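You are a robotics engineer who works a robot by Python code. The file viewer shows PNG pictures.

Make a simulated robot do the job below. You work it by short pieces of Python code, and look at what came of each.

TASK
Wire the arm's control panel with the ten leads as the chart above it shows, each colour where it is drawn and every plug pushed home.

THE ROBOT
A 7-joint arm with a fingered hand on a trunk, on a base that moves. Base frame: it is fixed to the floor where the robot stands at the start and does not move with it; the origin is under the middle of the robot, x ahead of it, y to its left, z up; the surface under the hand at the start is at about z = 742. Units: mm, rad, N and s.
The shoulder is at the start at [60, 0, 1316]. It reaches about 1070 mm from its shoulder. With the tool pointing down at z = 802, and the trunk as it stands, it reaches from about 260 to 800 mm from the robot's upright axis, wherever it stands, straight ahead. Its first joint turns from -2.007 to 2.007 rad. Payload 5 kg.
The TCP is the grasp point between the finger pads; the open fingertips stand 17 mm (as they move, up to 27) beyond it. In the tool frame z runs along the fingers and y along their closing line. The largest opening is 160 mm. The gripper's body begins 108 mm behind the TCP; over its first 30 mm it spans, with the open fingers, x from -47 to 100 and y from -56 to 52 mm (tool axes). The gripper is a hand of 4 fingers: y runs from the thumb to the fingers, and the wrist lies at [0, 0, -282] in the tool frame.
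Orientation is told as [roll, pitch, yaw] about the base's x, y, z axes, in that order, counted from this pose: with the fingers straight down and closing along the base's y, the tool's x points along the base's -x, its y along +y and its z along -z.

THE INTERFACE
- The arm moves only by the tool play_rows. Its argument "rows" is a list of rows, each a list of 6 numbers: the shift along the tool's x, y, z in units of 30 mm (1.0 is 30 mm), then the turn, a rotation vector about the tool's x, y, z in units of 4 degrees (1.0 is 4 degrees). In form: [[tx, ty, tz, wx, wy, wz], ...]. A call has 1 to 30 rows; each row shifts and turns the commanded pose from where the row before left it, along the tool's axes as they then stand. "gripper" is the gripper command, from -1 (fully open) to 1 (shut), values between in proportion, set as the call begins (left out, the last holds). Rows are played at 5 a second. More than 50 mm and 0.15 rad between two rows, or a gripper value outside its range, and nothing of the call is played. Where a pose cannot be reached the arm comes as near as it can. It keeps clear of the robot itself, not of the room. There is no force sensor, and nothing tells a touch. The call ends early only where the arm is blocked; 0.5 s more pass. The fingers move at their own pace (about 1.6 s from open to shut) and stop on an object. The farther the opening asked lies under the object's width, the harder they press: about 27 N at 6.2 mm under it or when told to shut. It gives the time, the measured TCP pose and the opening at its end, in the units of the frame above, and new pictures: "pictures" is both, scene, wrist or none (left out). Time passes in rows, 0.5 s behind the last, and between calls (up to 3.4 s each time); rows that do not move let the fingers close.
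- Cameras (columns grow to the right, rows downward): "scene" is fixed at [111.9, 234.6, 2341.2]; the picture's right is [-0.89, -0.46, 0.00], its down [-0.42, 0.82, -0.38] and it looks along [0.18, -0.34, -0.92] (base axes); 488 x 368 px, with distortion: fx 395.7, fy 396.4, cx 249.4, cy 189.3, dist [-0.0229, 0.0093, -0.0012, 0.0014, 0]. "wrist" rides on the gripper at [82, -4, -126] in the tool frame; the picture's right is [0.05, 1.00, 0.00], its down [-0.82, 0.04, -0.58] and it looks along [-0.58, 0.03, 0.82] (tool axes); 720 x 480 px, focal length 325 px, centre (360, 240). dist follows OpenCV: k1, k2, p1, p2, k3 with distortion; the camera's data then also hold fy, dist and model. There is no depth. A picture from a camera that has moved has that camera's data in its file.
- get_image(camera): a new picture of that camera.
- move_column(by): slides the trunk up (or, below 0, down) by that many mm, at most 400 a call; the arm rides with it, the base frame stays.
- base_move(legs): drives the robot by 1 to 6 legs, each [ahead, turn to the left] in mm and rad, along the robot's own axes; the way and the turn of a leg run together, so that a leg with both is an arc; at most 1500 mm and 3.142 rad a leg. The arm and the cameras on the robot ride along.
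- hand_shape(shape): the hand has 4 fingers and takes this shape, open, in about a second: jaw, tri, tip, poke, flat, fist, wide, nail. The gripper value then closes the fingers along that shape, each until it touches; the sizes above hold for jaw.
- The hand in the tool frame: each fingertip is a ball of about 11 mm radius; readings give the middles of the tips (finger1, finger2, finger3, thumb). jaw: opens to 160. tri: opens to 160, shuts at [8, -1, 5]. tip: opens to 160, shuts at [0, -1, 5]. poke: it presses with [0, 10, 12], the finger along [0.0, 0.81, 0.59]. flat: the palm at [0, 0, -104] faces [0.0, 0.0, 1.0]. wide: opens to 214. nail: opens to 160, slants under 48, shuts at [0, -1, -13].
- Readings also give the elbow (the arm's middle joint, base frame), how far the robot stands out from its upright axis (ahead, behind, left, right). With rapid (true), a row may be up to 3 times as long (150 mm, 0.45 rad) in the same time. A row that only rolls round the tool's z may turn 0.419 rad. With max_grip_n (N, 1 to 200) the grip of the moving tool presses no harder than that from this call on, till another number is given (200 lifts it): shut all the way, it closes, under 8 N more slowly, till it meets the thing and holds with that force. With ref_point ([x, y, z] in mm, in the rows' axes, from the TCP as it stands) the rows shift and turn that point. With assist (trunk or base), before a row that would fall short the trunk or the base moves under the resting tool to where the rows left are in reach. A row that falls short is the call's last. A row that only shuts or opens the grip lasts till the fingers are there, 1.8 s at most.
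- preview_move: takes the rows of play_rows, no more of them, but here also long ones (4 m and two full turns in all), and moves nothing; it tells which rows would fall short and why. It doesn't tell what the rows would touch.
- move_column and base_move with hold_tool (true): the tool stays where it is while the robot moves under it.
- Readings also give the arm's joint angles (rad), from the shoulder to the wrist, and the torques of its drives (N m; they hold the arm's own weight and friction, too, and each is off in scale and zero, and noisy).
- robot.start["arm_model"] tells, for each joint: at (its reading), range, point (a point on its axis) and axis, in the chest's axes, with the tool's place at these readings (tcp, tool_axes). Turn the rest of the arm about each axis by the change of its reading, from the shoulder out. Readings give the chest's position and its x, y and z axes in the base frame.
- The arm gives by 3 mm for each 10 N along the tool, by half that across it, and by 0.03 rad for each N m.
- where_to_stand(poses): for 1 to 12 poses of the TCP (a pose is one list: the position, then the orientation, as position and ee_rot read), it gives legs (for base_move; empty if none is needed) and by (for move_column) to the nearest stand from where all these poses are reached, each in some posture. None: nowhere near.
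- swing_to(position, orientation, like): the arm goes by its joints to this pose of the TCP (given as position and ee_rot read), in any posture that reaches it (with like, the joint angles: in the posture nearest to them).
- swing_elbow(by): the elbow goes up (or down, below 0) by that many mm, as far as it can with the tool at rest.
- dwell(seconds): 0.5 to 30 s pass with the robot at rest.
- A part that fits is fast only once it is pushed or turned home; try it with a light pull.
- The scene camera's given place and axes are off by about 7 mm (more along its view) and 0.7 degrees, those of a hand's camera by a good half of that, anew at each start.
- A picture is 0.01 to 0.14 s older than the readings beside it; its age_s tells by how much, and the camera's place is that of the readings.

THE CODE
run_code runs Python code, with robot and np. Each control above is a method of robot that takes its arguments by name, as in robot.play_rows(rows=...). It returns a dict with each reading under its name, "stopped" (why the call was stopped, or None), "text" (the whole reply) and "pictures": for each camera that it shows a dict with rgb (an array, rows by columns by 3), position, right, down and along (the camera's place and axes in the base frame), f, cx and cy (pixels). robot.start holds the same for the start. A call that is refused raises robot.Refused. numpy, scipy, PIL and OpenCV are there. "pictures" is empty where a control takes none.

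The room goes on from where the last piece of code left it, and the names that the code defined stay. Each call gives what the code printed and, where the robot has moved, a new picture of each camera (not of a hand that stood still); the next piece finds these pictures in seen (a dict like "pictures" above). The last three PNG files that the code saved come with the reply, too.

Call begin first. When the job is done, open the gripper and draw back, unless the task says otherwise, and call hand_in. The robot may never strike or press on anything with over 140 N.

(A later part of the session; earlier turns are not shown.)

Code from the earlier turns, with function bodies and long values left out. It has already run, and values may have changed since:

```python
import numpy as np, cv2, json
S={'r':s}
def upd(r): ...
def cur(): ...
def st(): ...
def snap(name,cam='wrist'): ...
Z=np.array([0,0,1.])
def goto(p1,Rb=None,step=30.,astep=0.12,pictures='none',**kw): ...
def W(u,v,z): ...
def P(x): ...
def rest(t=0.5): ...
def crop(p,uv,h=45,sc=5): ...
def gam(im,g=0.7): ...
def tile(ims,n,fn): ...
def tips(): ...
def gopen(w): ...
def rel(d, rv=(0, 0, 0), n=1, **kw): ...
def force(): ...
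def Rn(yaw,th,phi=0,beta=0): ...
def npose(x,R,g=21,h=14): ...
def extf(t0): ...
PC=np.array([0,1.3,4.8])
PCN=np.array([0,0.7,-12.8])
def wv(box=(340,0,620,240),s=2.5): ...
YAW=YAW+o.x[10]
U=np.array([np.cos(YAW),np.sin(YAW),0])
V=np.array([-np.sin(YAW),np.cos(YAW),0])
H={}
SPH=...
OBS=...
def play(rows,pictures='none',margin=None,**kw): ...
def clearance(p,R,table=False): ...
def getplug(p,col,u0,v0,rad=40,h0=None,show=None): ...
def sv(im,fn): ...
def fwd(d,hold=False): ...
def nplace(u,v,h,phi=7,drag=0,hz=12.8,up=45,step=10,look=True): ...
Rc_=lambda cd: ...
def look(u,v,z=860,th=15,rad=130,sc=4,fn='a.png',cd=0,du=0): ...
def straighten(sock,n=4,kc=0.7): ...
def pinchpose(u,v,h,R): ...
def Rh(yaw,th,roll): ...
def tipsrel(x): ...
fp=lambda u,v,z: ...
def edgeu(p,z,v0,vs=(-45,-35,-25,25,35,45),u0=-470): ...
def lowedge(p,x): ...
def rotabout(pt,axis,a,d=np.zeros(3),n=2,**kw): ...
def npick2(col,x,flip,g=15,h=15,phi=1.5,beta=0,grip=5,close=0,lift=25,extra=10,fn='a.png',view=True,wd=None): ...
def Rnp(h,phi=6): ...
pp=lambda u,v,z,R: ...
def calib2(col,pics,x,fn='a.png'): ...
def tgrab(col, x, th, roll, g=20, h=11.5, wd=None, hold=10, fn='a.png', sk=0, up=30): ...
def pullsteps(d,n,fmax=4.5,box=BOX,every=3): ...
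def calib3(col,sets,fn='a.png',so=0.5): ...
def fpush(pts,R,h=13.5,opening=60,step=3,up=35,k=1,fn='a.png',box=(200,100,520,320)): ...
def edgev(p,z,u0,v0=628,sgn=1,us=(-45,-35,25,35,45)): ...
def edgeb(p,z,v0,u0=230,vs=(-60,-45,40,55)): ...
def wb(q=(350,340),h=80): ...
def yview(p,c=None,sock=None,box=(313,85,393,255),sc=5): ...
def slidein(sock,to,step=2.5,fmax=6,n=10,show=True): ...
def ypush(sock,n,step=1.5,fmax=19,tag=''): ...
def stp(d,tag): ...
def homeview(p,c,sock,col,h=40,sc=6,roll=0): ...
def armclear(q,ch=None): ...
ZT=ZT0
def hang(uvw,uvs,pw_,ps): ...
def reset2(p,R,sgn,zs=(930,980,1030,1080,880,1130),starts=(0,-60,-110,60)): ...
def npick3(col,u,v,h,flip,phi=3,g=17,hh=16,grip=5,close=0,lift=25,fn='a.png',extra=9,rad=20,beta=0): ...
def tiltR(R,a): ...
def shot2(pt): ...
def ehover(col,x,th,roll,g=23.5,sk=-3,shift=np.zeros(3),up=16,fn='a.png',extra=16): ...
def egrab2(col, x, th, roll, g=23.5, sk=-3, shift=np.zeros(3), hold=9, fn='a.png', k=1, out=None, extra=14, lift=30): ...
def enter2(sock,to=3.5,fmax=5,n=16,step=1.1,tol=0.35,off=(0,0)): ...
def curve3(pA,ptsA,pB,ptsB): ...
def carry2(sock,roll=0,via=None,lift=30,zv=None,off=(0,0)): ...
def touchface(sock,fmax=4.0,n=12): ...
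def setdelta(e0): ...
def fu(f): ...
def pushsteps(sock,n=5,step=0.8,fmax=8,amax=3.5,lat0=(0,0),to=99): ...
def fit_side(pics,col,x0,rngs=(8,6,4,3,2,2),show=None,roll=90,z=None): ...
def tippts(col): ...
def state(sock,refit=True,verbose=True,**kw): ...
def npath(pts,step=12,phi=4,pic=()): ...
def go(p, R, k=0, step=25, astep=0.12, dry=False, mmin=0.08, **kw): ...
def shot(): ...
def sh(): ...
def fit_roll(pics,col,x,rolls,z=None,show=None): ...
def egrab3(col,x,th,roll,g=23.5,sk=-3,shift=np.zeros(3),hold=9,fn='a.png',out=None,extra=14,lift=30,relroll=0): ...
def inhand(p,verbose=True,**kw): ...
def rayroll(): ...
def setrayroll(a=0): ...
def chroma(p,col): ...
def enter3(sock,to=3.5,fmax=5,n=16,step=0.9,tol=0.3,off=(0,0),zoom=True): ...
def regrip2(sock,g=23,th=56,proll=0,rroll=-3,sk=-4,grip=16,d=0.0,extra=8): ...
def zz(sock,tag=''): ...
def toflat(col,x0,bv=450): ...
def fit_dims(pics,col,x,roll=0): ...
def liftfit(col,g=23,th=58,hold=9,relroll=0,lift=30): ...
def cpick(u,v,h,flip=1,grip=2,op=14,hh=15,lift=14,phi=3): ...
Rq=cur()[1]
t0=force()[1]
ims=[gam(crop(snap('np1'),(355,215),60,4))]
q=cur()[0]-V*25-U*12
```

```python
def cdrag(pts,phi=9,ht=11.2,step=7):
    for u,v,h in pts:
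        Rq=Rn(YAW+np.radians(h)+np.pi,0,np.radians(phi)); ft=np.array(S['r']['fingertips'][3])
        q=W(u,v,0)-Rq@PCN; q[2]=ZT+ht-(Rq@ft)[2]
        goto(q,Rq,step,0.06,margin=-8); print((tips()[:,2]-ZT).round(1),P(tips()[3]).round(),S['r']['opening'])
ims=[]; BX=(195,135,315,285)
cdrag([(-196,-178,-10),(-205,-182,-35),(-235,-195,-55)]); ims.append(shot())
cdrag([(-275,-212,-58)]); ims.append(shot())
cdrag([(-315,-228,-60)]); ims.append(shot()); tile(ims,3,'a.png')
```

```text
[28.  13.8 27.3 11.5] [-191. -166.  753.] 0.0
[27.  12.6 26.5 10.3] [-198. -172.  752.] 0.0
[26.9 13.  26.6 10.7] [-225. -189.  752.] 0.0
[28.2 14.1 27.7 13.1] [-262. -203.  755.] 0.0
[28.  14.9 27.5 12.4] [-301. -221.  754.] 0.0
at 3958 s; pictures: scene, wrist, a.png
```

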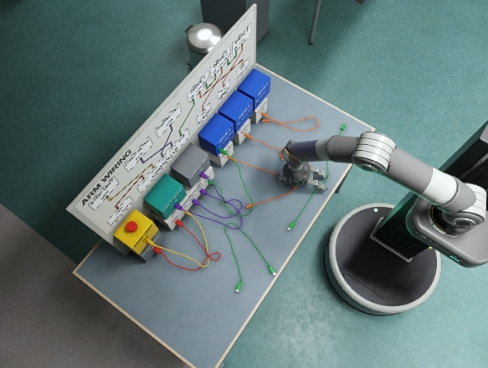

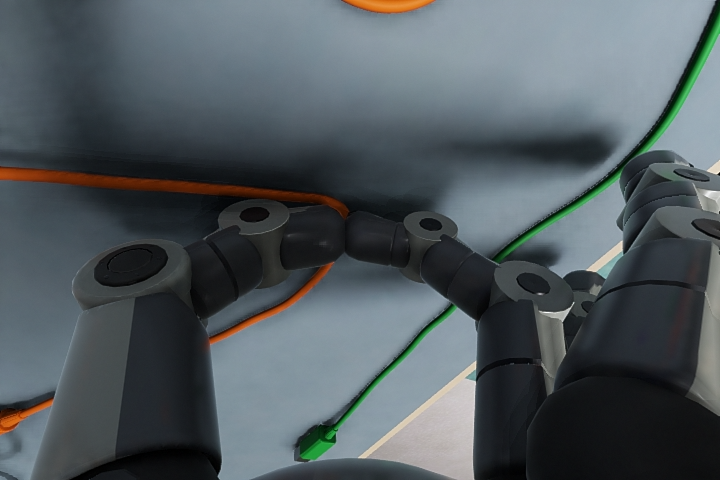

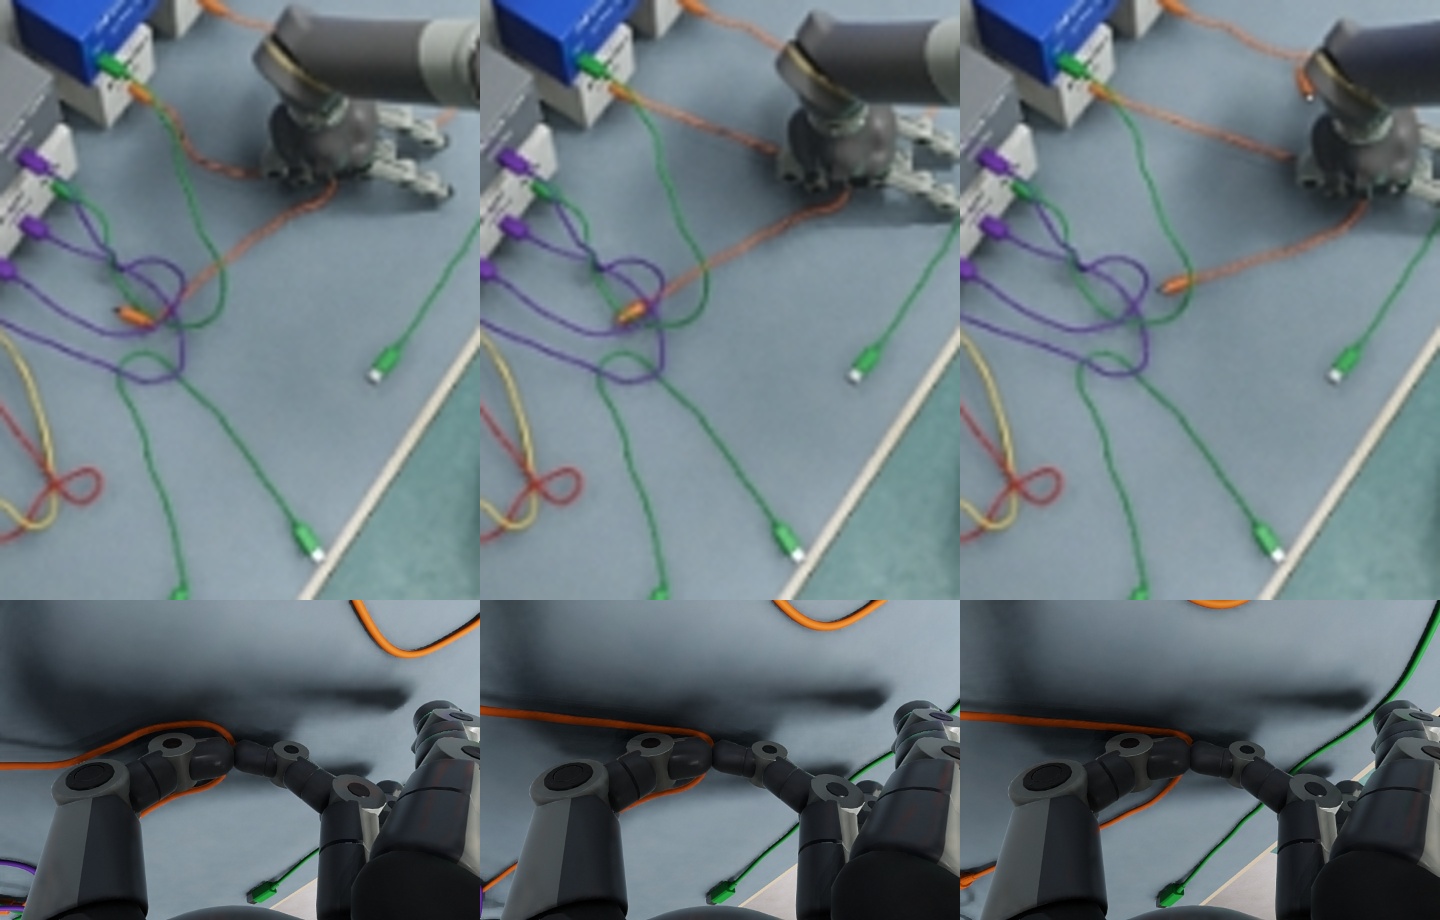

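```python
ims=[]
cdrag([(-345,-243,-60),(-365,-252,-60)]); ims.append(shot())
play([[0]*6]*2,gripper=gopen(10)); rel(U*5,n=1,margin=-8); rel(Z*90,n=6,margin=-8)
p=look(-280,-230,z=900,th=5,rad=190,sc=2.7,cd=0)
```

```text
[26.3 13.5 25.7 10.3] [-332. -236.  752.] 0.0
[28.3 13.6 27.5 12. ] [-354. -243.  754.] 0.0
at 3967 s; pictures: scene, wrist, a.png
```

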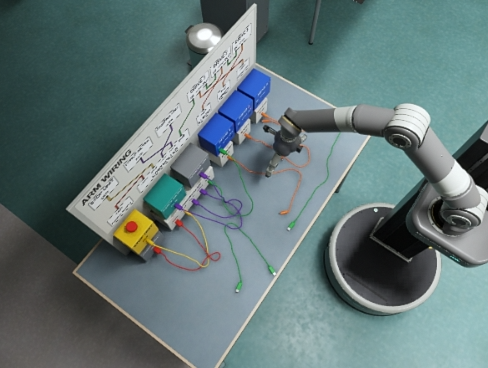

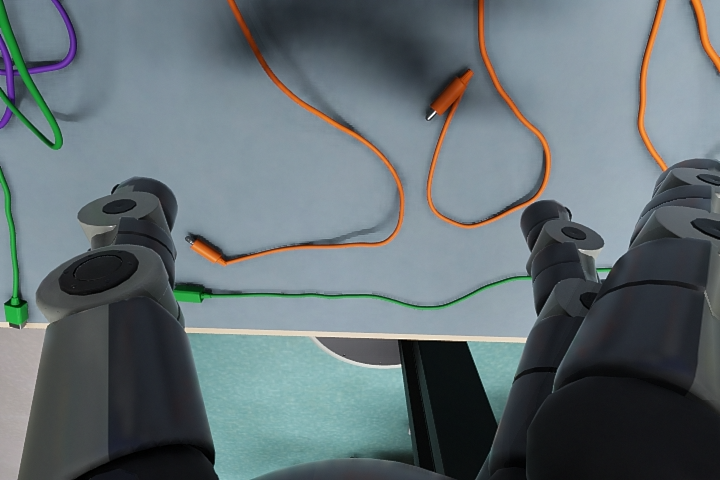

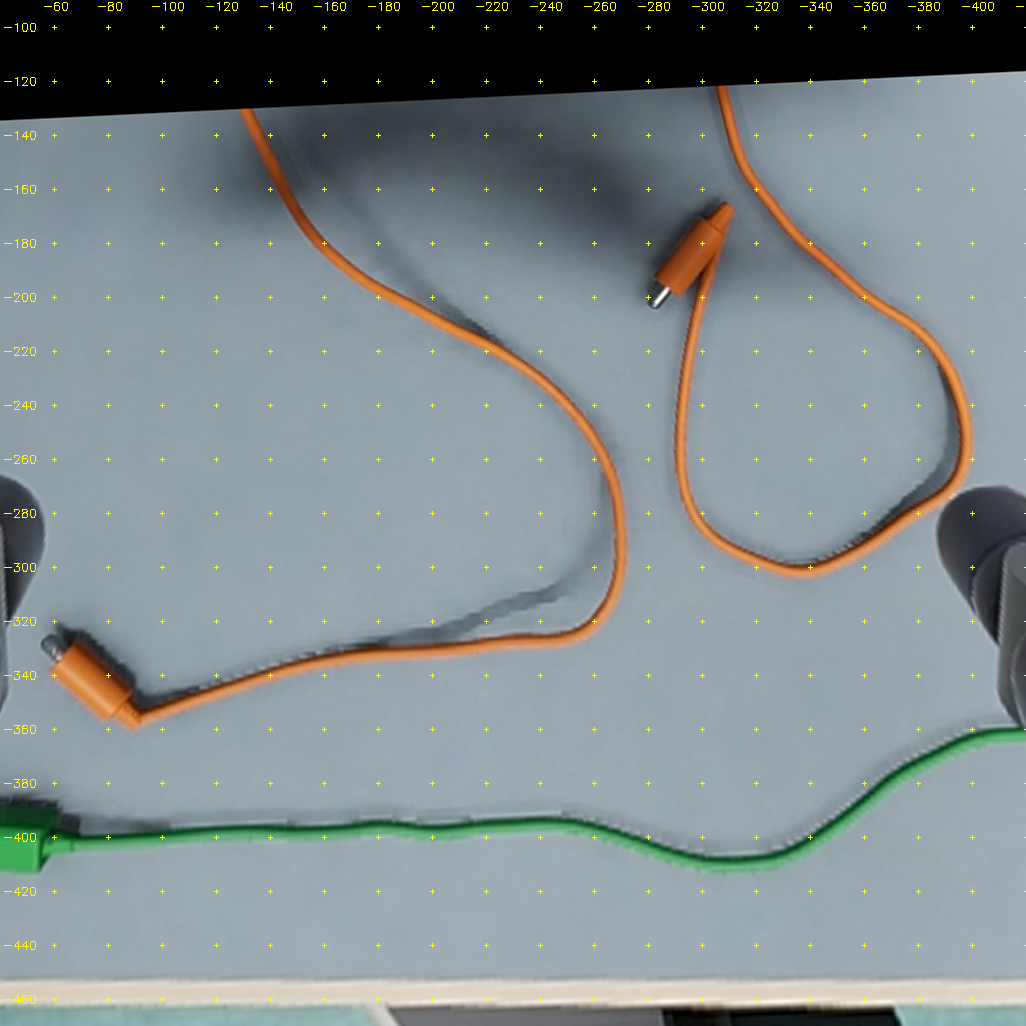

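```python
fwd(-250); p=look(-190,-470,z=930,th=12,rad=200,sc=2.6,cd=0)
```

```text
base [-860.63 -605.9 ] 88.7 None []
at 3971 s; pictures: scene, wrist, a.png
```

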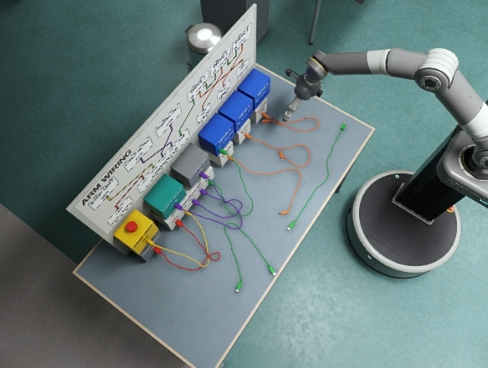

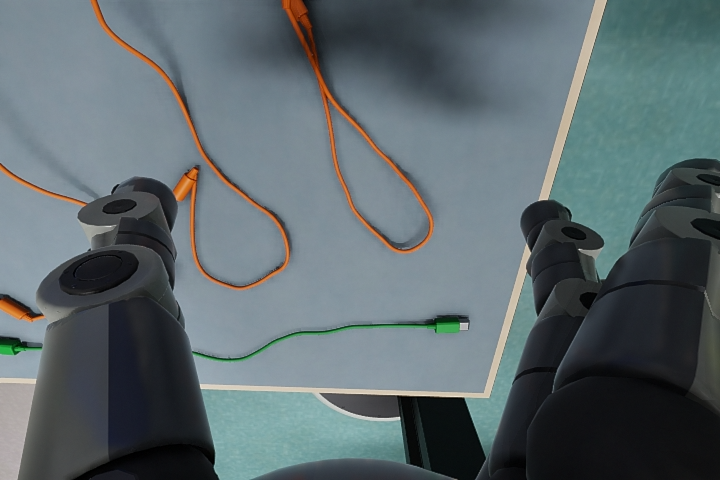

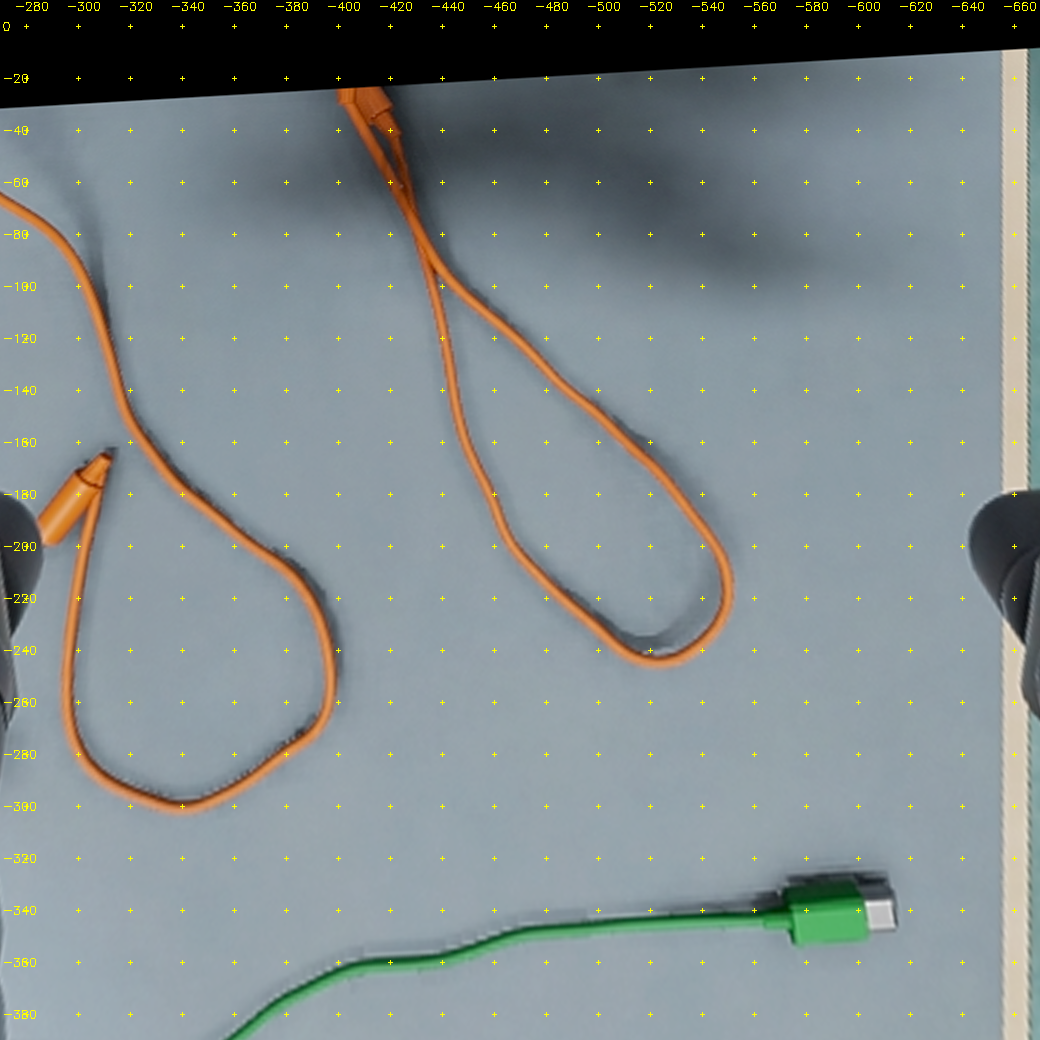

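```python
def cage(u,v,h,phi=11,op=14):
    Rq=Rn(YAW+np.radians(h)+np.pi,0,np.radians(phi))
    if S['r']['shape']!='nail': upd(robot.hand_shape(shape='nail'))
    play([[0]*6]*2,gripper=gopen(op),max_grip_n=2); pg=W(u,v,ZT+16)-Rq@PCN
    go(pg+Z*60,Rq); goto(pg+Z*6,Rq,12); rest(); t0=force()[1]; out=[gam(crop(snap('np1'),(355,215),60,4))]
    play([[0]*6]*2,gripper=gopen(9))
    for i in range(10):
        hk=tips()[3,2]-ZT
        if extf(t0)[2]>3 or hk<12: break
        rel([0,0,-min(2,hk-11.3)],margin=-8)
    play([[0]*6]*3,gripper=1); print('down',(tips()[:,2]-ZT).round(1),extf(t0).round(1)); out.append(gam(crop(snap('np1'),(355,215),60,4))); tile(out,2,'b.png')
cage(-239,-534,-58)
ims=[]; BX=(240,70,360,220)
cdrag([(-275,-548,-62)],phi=11); ims.append(shot())
cdrag([(-300,-558,-62),(-318,-565,-62)],phi=11); ims.append(shot()); tile(ims,2,'a.png')
```

```text
down [32.8 15.6 32.5 13.6] [-0.   0.9  4.1]
[32.  14.9 32.2 13. ] [-256. -537.  755.] 0.0
!! short 8.8 0.009 None []
pos [223.6, -791.5, 745.5] rot [0.185, 0.001, 1.934] open 0.5 q [1.325, 1.042, -0.293, 1.515, 0.003, 0.918, 2.269] t 3987.2
Traceback (most recent call last):
  File "code467", line 15, in <module>
    cdrag([(-300,-558,-62),(-318,-565,-62)],phi=11); ims.append(shot()); tile(ims,2,'a.png')
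    ~~~~~^^^^^^^^^^^^^^^^^^^^^^^^^^^^^^^^^^^^^^^^^^
  File "code464", line 5, in cdrag
    goto(q,Rq,step,0.06,margin=-8); print((tips()[:,2]-ZT).round(1),P(tips()[3]).round(),S['r']['opening'])
    ~~~~^^^^^^^^^^^^^^^^^^^^^^^^^^
  File "code15", line 8, in goto
    print('!! short',round(e,1),round(a,3),r['stopped'], [l for l in r['text'].split('\n') if 'short' in l or 'block' in l]); st(); raise RuntimeError('short')
                                                                                                                                    ^^^^^^^^^^^^^^^^^^^^^^^^^^^
RuntimeError: short
at 3987 s; pictures: scene, wrist, b.png
```

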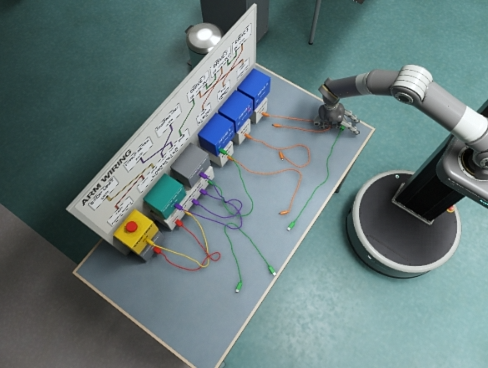

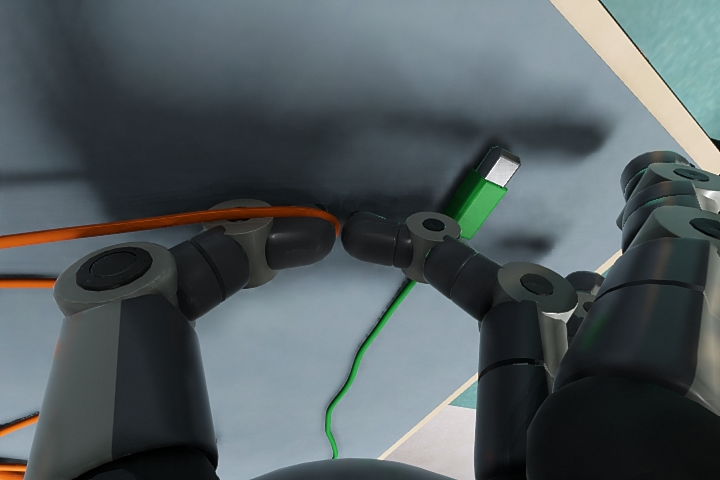

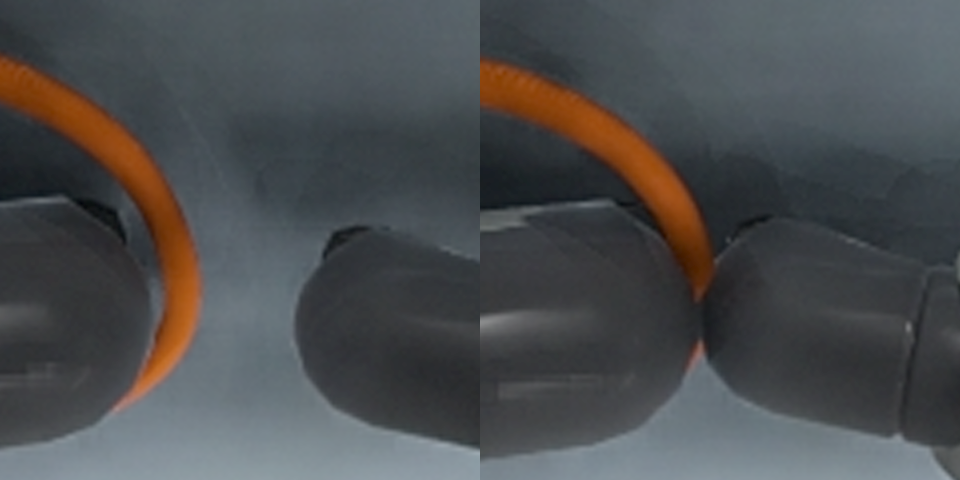

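```python
print(extf(t0).round(1)); play([[0]*6],gripper=gopen(12),margin=-8); rel(U*14+V*7,n=2,margin=-8); rel(Z*25,n=3,margin=-8); i1=wv((0,0,720,480),1); rel(Z*70,n=4)
p=look(-140,-450,z=950,th=25,rad=200,sc=2.6,cd=0); sv(i1,'b.png')
```

```text
[24.1 12.1 15.7]
at 3995 s; pictures: scene, wrist, a.png, b.png
```

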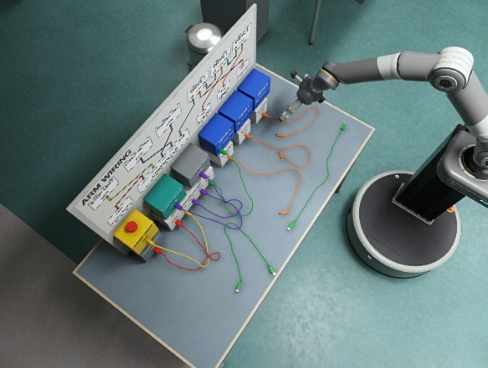

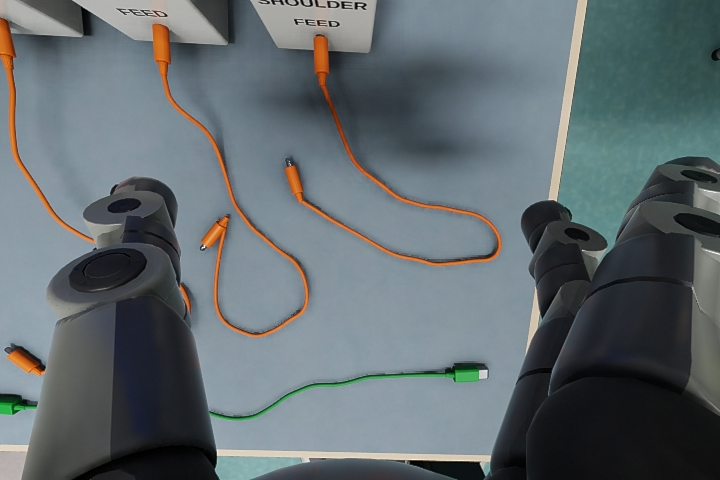

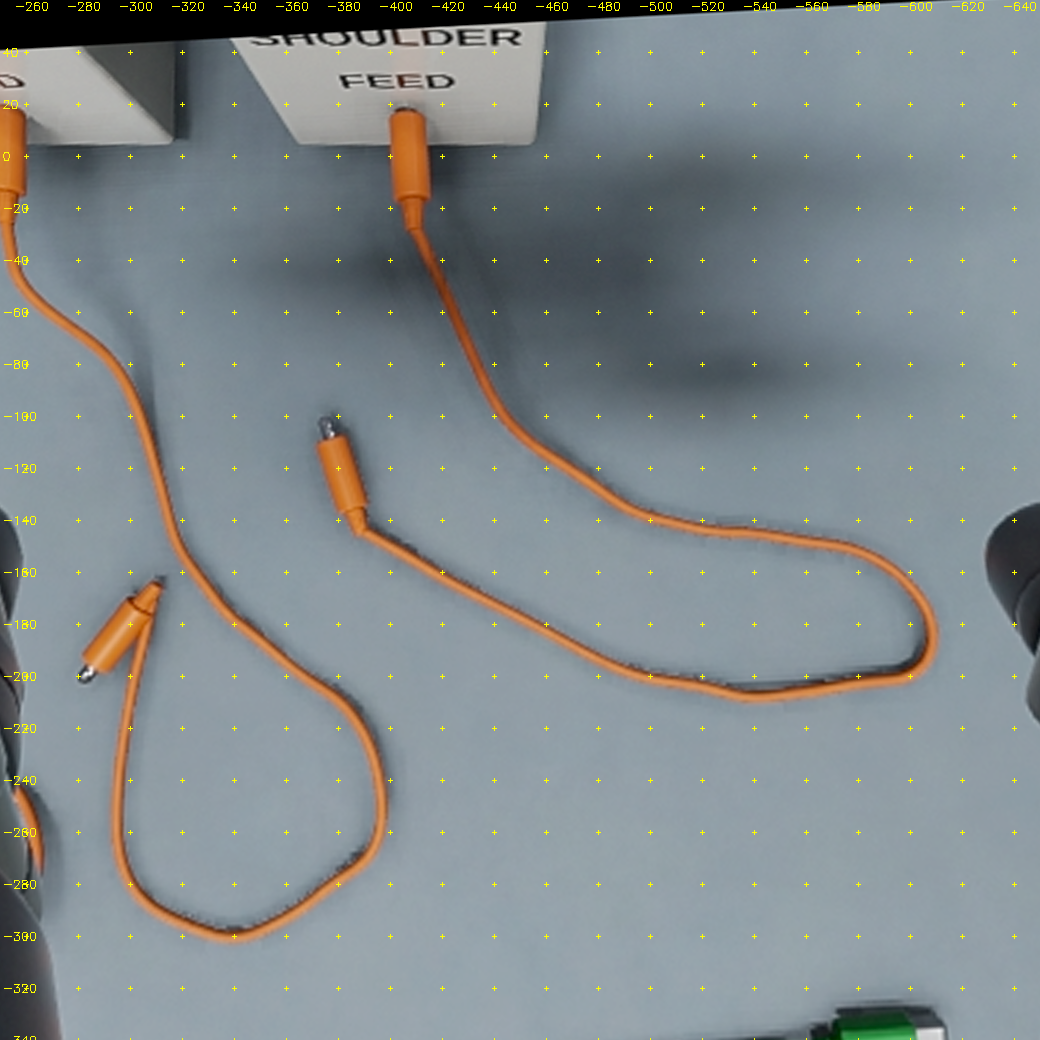

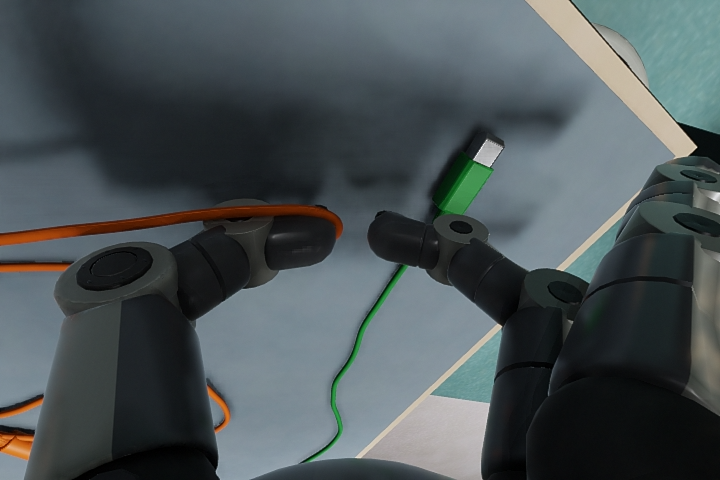

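```python
x=getplug(p,'orange',-110,-377,20,18)
for flip in (0,1):
    Rq=Rn(x[3]+np.pi*flip,0,np.radians(3))
    for dz in (0,50,90): 
        c_1,i,j=clearance(npose(x,Rq,17,16)+Z*dz,Rq); print(flip,dz,round(c_1,1),SPH[i],OBS[j])
print(np.array(SPH)[np.array(SPH)[:,0]>55] if np.ndim(SPH)==2 else SPH)
```

```text
plug orange P [-109.26 -377.78  747.7 ] yaw 18.0 pitch,roll [0. 0.] bias -0.3 n 38 med 0.03
0 0 67.5 [   0.    0. -282.   62.] ((0, 89), (-472, -348), (881, 980))
0 50 70.4 [   0.    0. -190.   52.] ((0, 89), (-472, -348), (881, 980))
0 90 75.2 [   0.    0. -140.   48.] ((0, 89), (-472, -348), (881, 980))
1 0 17.6 [  88.   -4. -130.   28.] ((0, 89), (-472, -348), (881, 980))
1 50 17.1 [  88.   -4. -130.   28.] ((0, 89), (-472, -348), (881, 980))
1 90 17.1 [  88.   -4. -130.   28.] ((0, 89), (-472, -348), (881, 980))
[[  88.   -4. -130.   28.]
 [  60.    0. -135.   25.]]
at 3995 s; pictures: none, as the robot has not moved
```

```python
go(W(-200,-400,900),Rn(x[3]+np.pi,0,np.radians(3)))
x=npick3('orange',-109.3,-377.8,18,1,hh=15.5,g=18)
```

```text
plug orange P [-108.79 -376.39  747.7 ] yaw 18.2 pitch,roll [0. 0.] bias -0.16 n 72 med 0.04
plug orange P [-109.64 -376.52  747.7 ] yaw 18.2 pitch,roll [ 0.02 -0.  ] bias -0.08 n 87 med 0.06
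down [20.7 13.8 22.4 13.9] [0.1 0.  0.2]
held 4.1 [[29.7, 108.1, -2.4], [0.0, 11.2, -11.8], [-29.8, 99.4, 1.5], [-0.2, -17.2, -14.1]]
at 4010 s; pictures: scene, wrist, a.png
```

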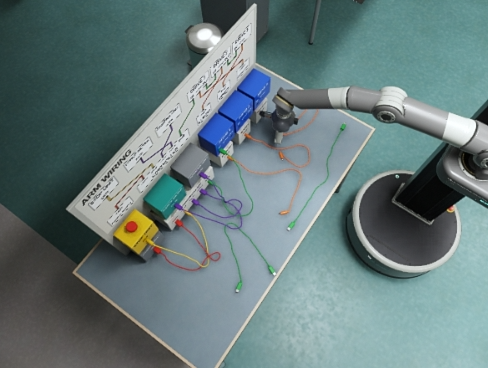

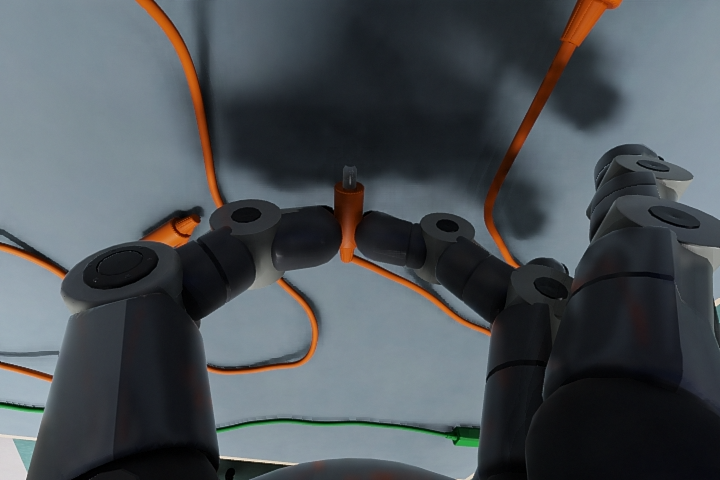

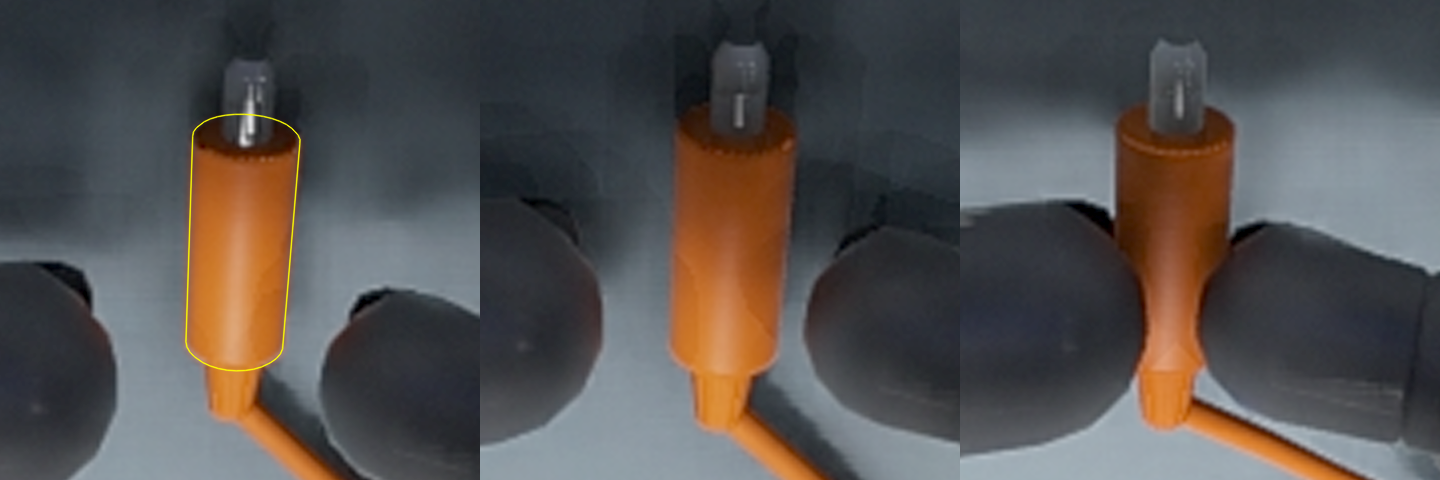

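```python
ims=[]; BX=(240,70,360,220)
npath([(-180,-390,55,25),(-270,-415,60,60),(-320,-445,45,95)],pic=(1,2)); tile(ims,2,'a.png')
x=nplace(-305,-460,95,phi=5,hz=14.5); print(P(x[:3]),np.degrees(x[3]-YAW))
```

```text
opening 4.1 z 785
 opening 4.1 z 789
 opening 4.1 z 773
tips [15.7 16.4 11.  16.1] [-0.2 -0.1  0.4]
plug orange P [-308.64 -440.1   747.7 ] yaw 95.1 pitch,roll [0. 0.] bias -0.23 n 76 med 0.04
[-308.64 -440.1   747.7 ] 95.05333260212262
at 4022 s; pictures: scene, wrist, a.png, b.png
```

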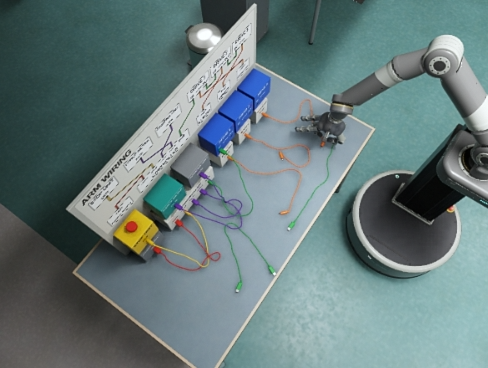

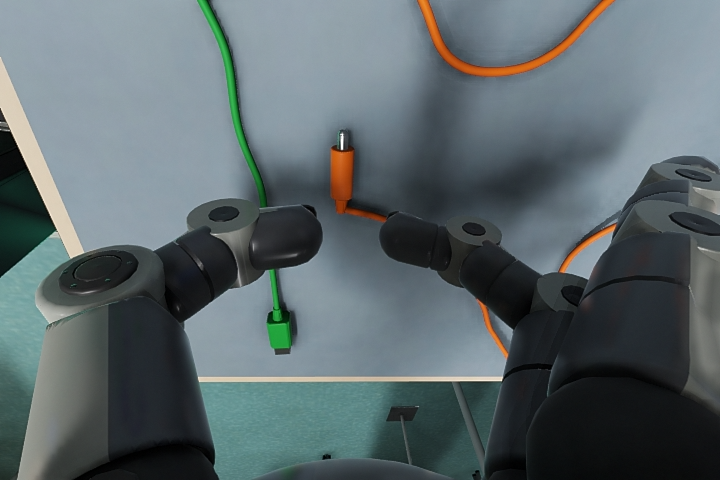

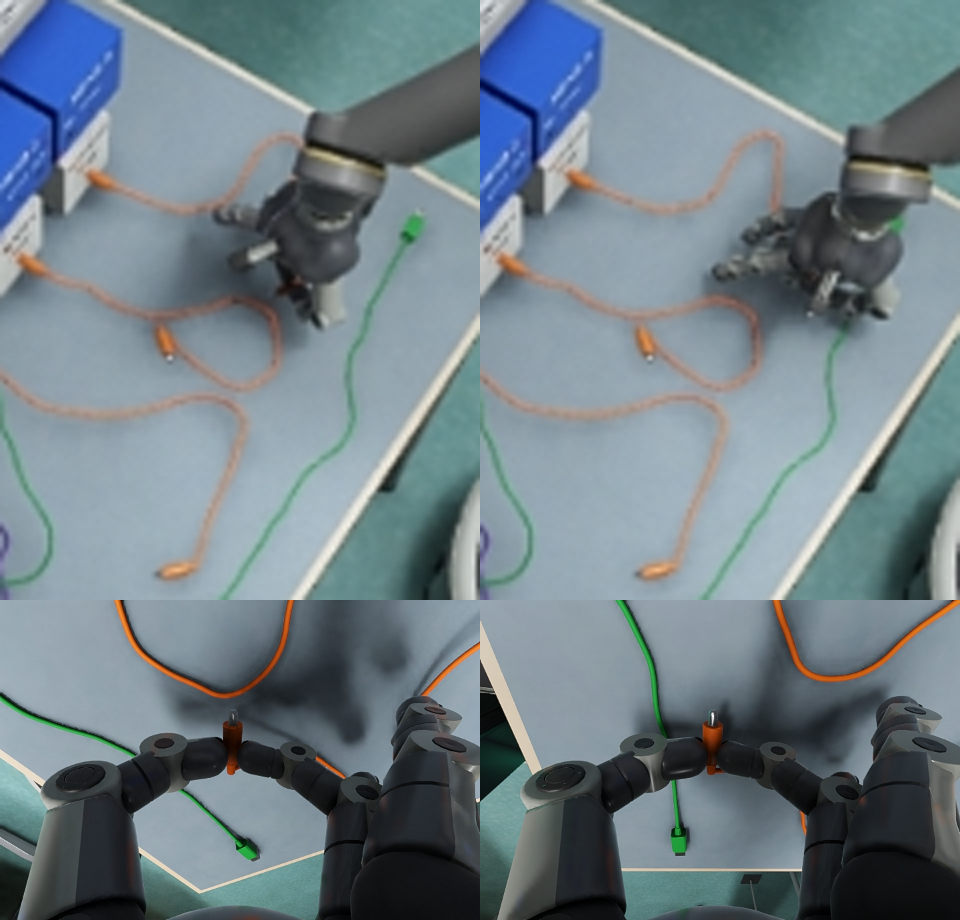

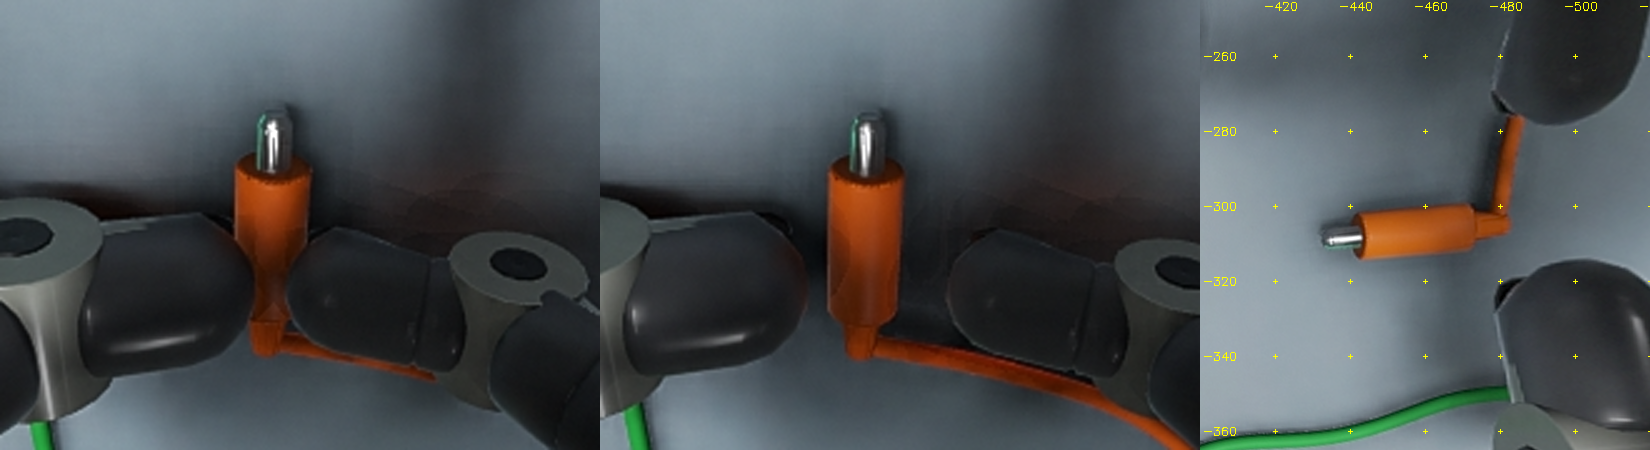

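```python
x=npick3('orange',-196,-286,142,1,hh=15.5,g=11,extra=7)
```

```text
plug orange P [-195.24 -286.77  747.7 ] yaw 141.8 pitch,roll [0. 0.] bias -0.23 n 63 med 0.04
plug orange P [-196.43 -287.7   747.7 ] yaw 142.2 pitch,roll [ 0.01 -0.  ] bias -0.18 n 78 med 0.12
down [20.4 14.2 23.4 15.2] [0.5 0.2 0. ]
held 4.9 [[29.7, 100.8, 1.9], [0.3, 11.7, -11.5], [-30.3, 100.2, 1.7], [-0.3, -16.6, -13.5]]
at 4034 s; pictures: scene, wrist, a.png
```

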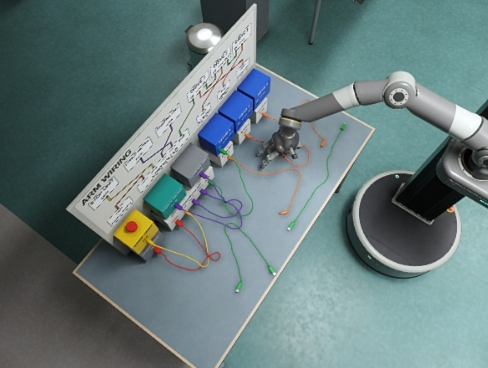

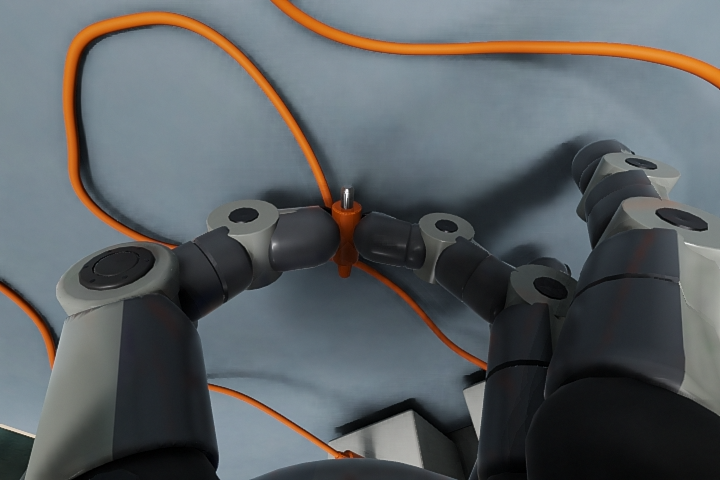

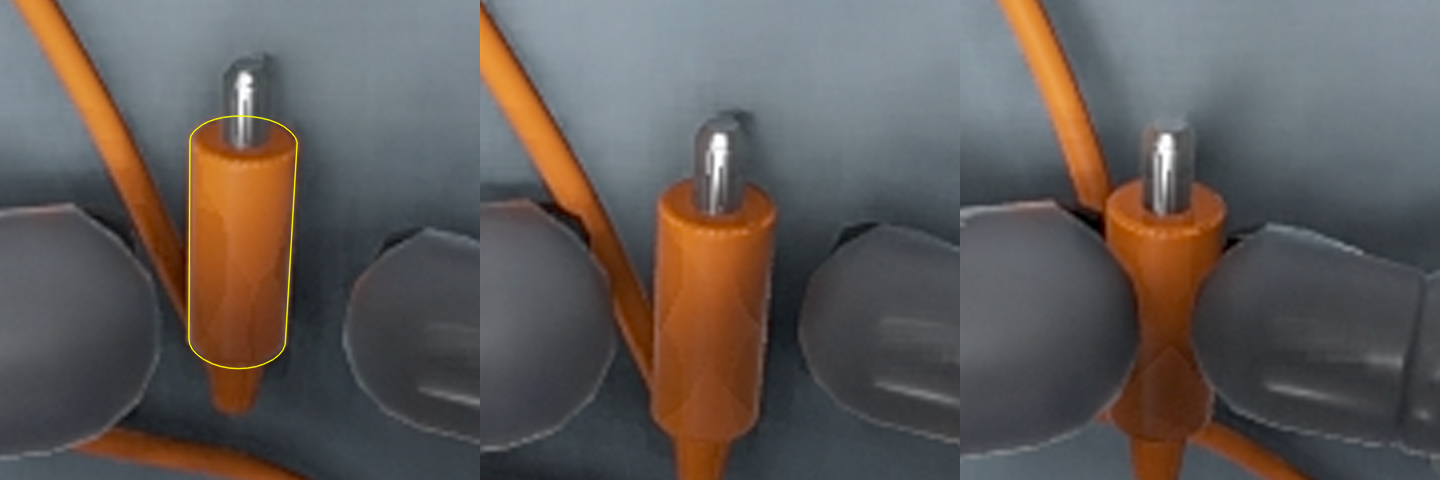

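```python
ims=[]; BX=(225,90,345,240)
npath([(-190,-260,110,120),(-250,-170,150,100),(-370,-210,150,105),(-390,-290,100,110),(-330,-320,45,100)],pic=(1,2,3,4)); tile(ims,4,'a.png')
```

```text
opening 4.9 z 841
 opening 4.9 z 878
 opening 4.9 z 877
 opening 4.9 z 831
 opening 4.9 z 773
at 4045 s; pictures: scene, wrist, a.png
```

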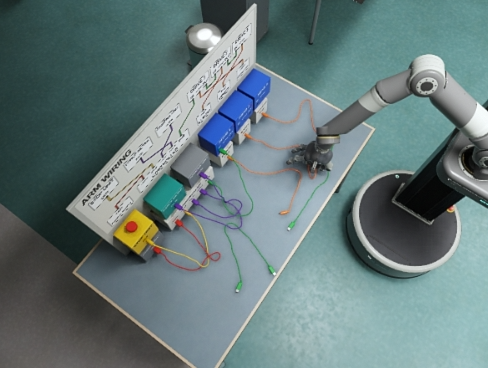

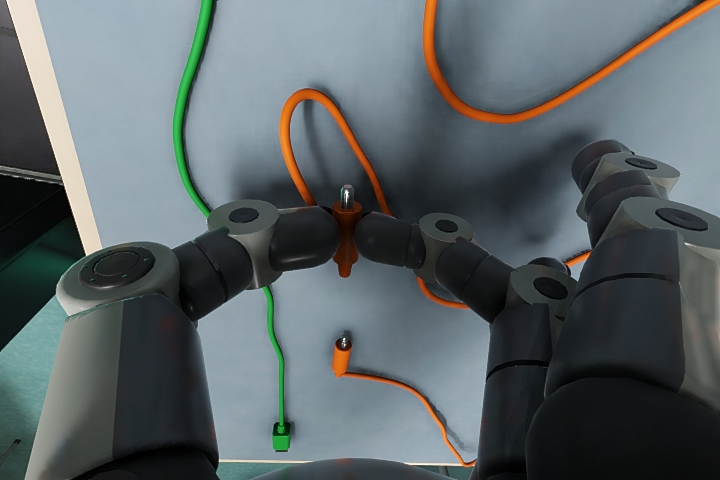

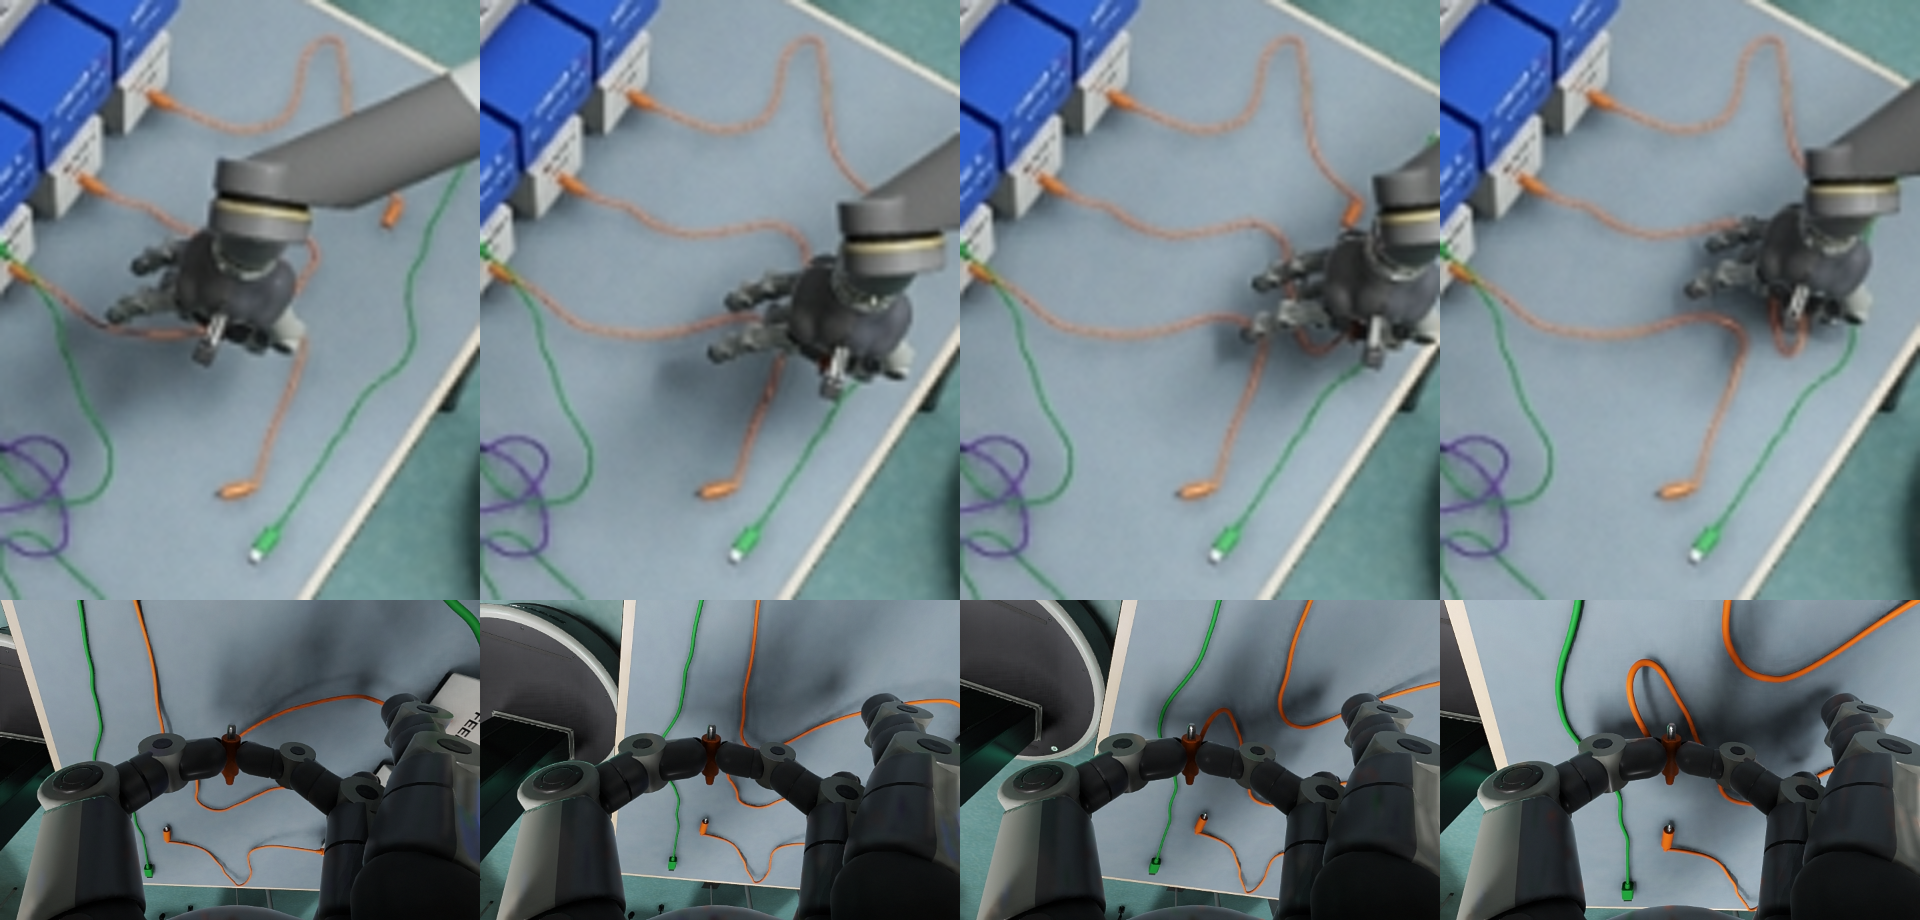

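```python
ims=[]; BX=(240,100,360,250)
npath([(-400,-310,100,120),(-490,-295,90,150),(-535,-290,80,170),(-548,-290,75,175)],pic=(1,2,3)); tile(ims,3,'a.png')
```

```text
opening 4.8 z 829
 opening 4.8 z 818
 opening 4.8 z 810
 opening 4.8 z 806
at 4052 s; pictures: scene, wrist, a.png
```

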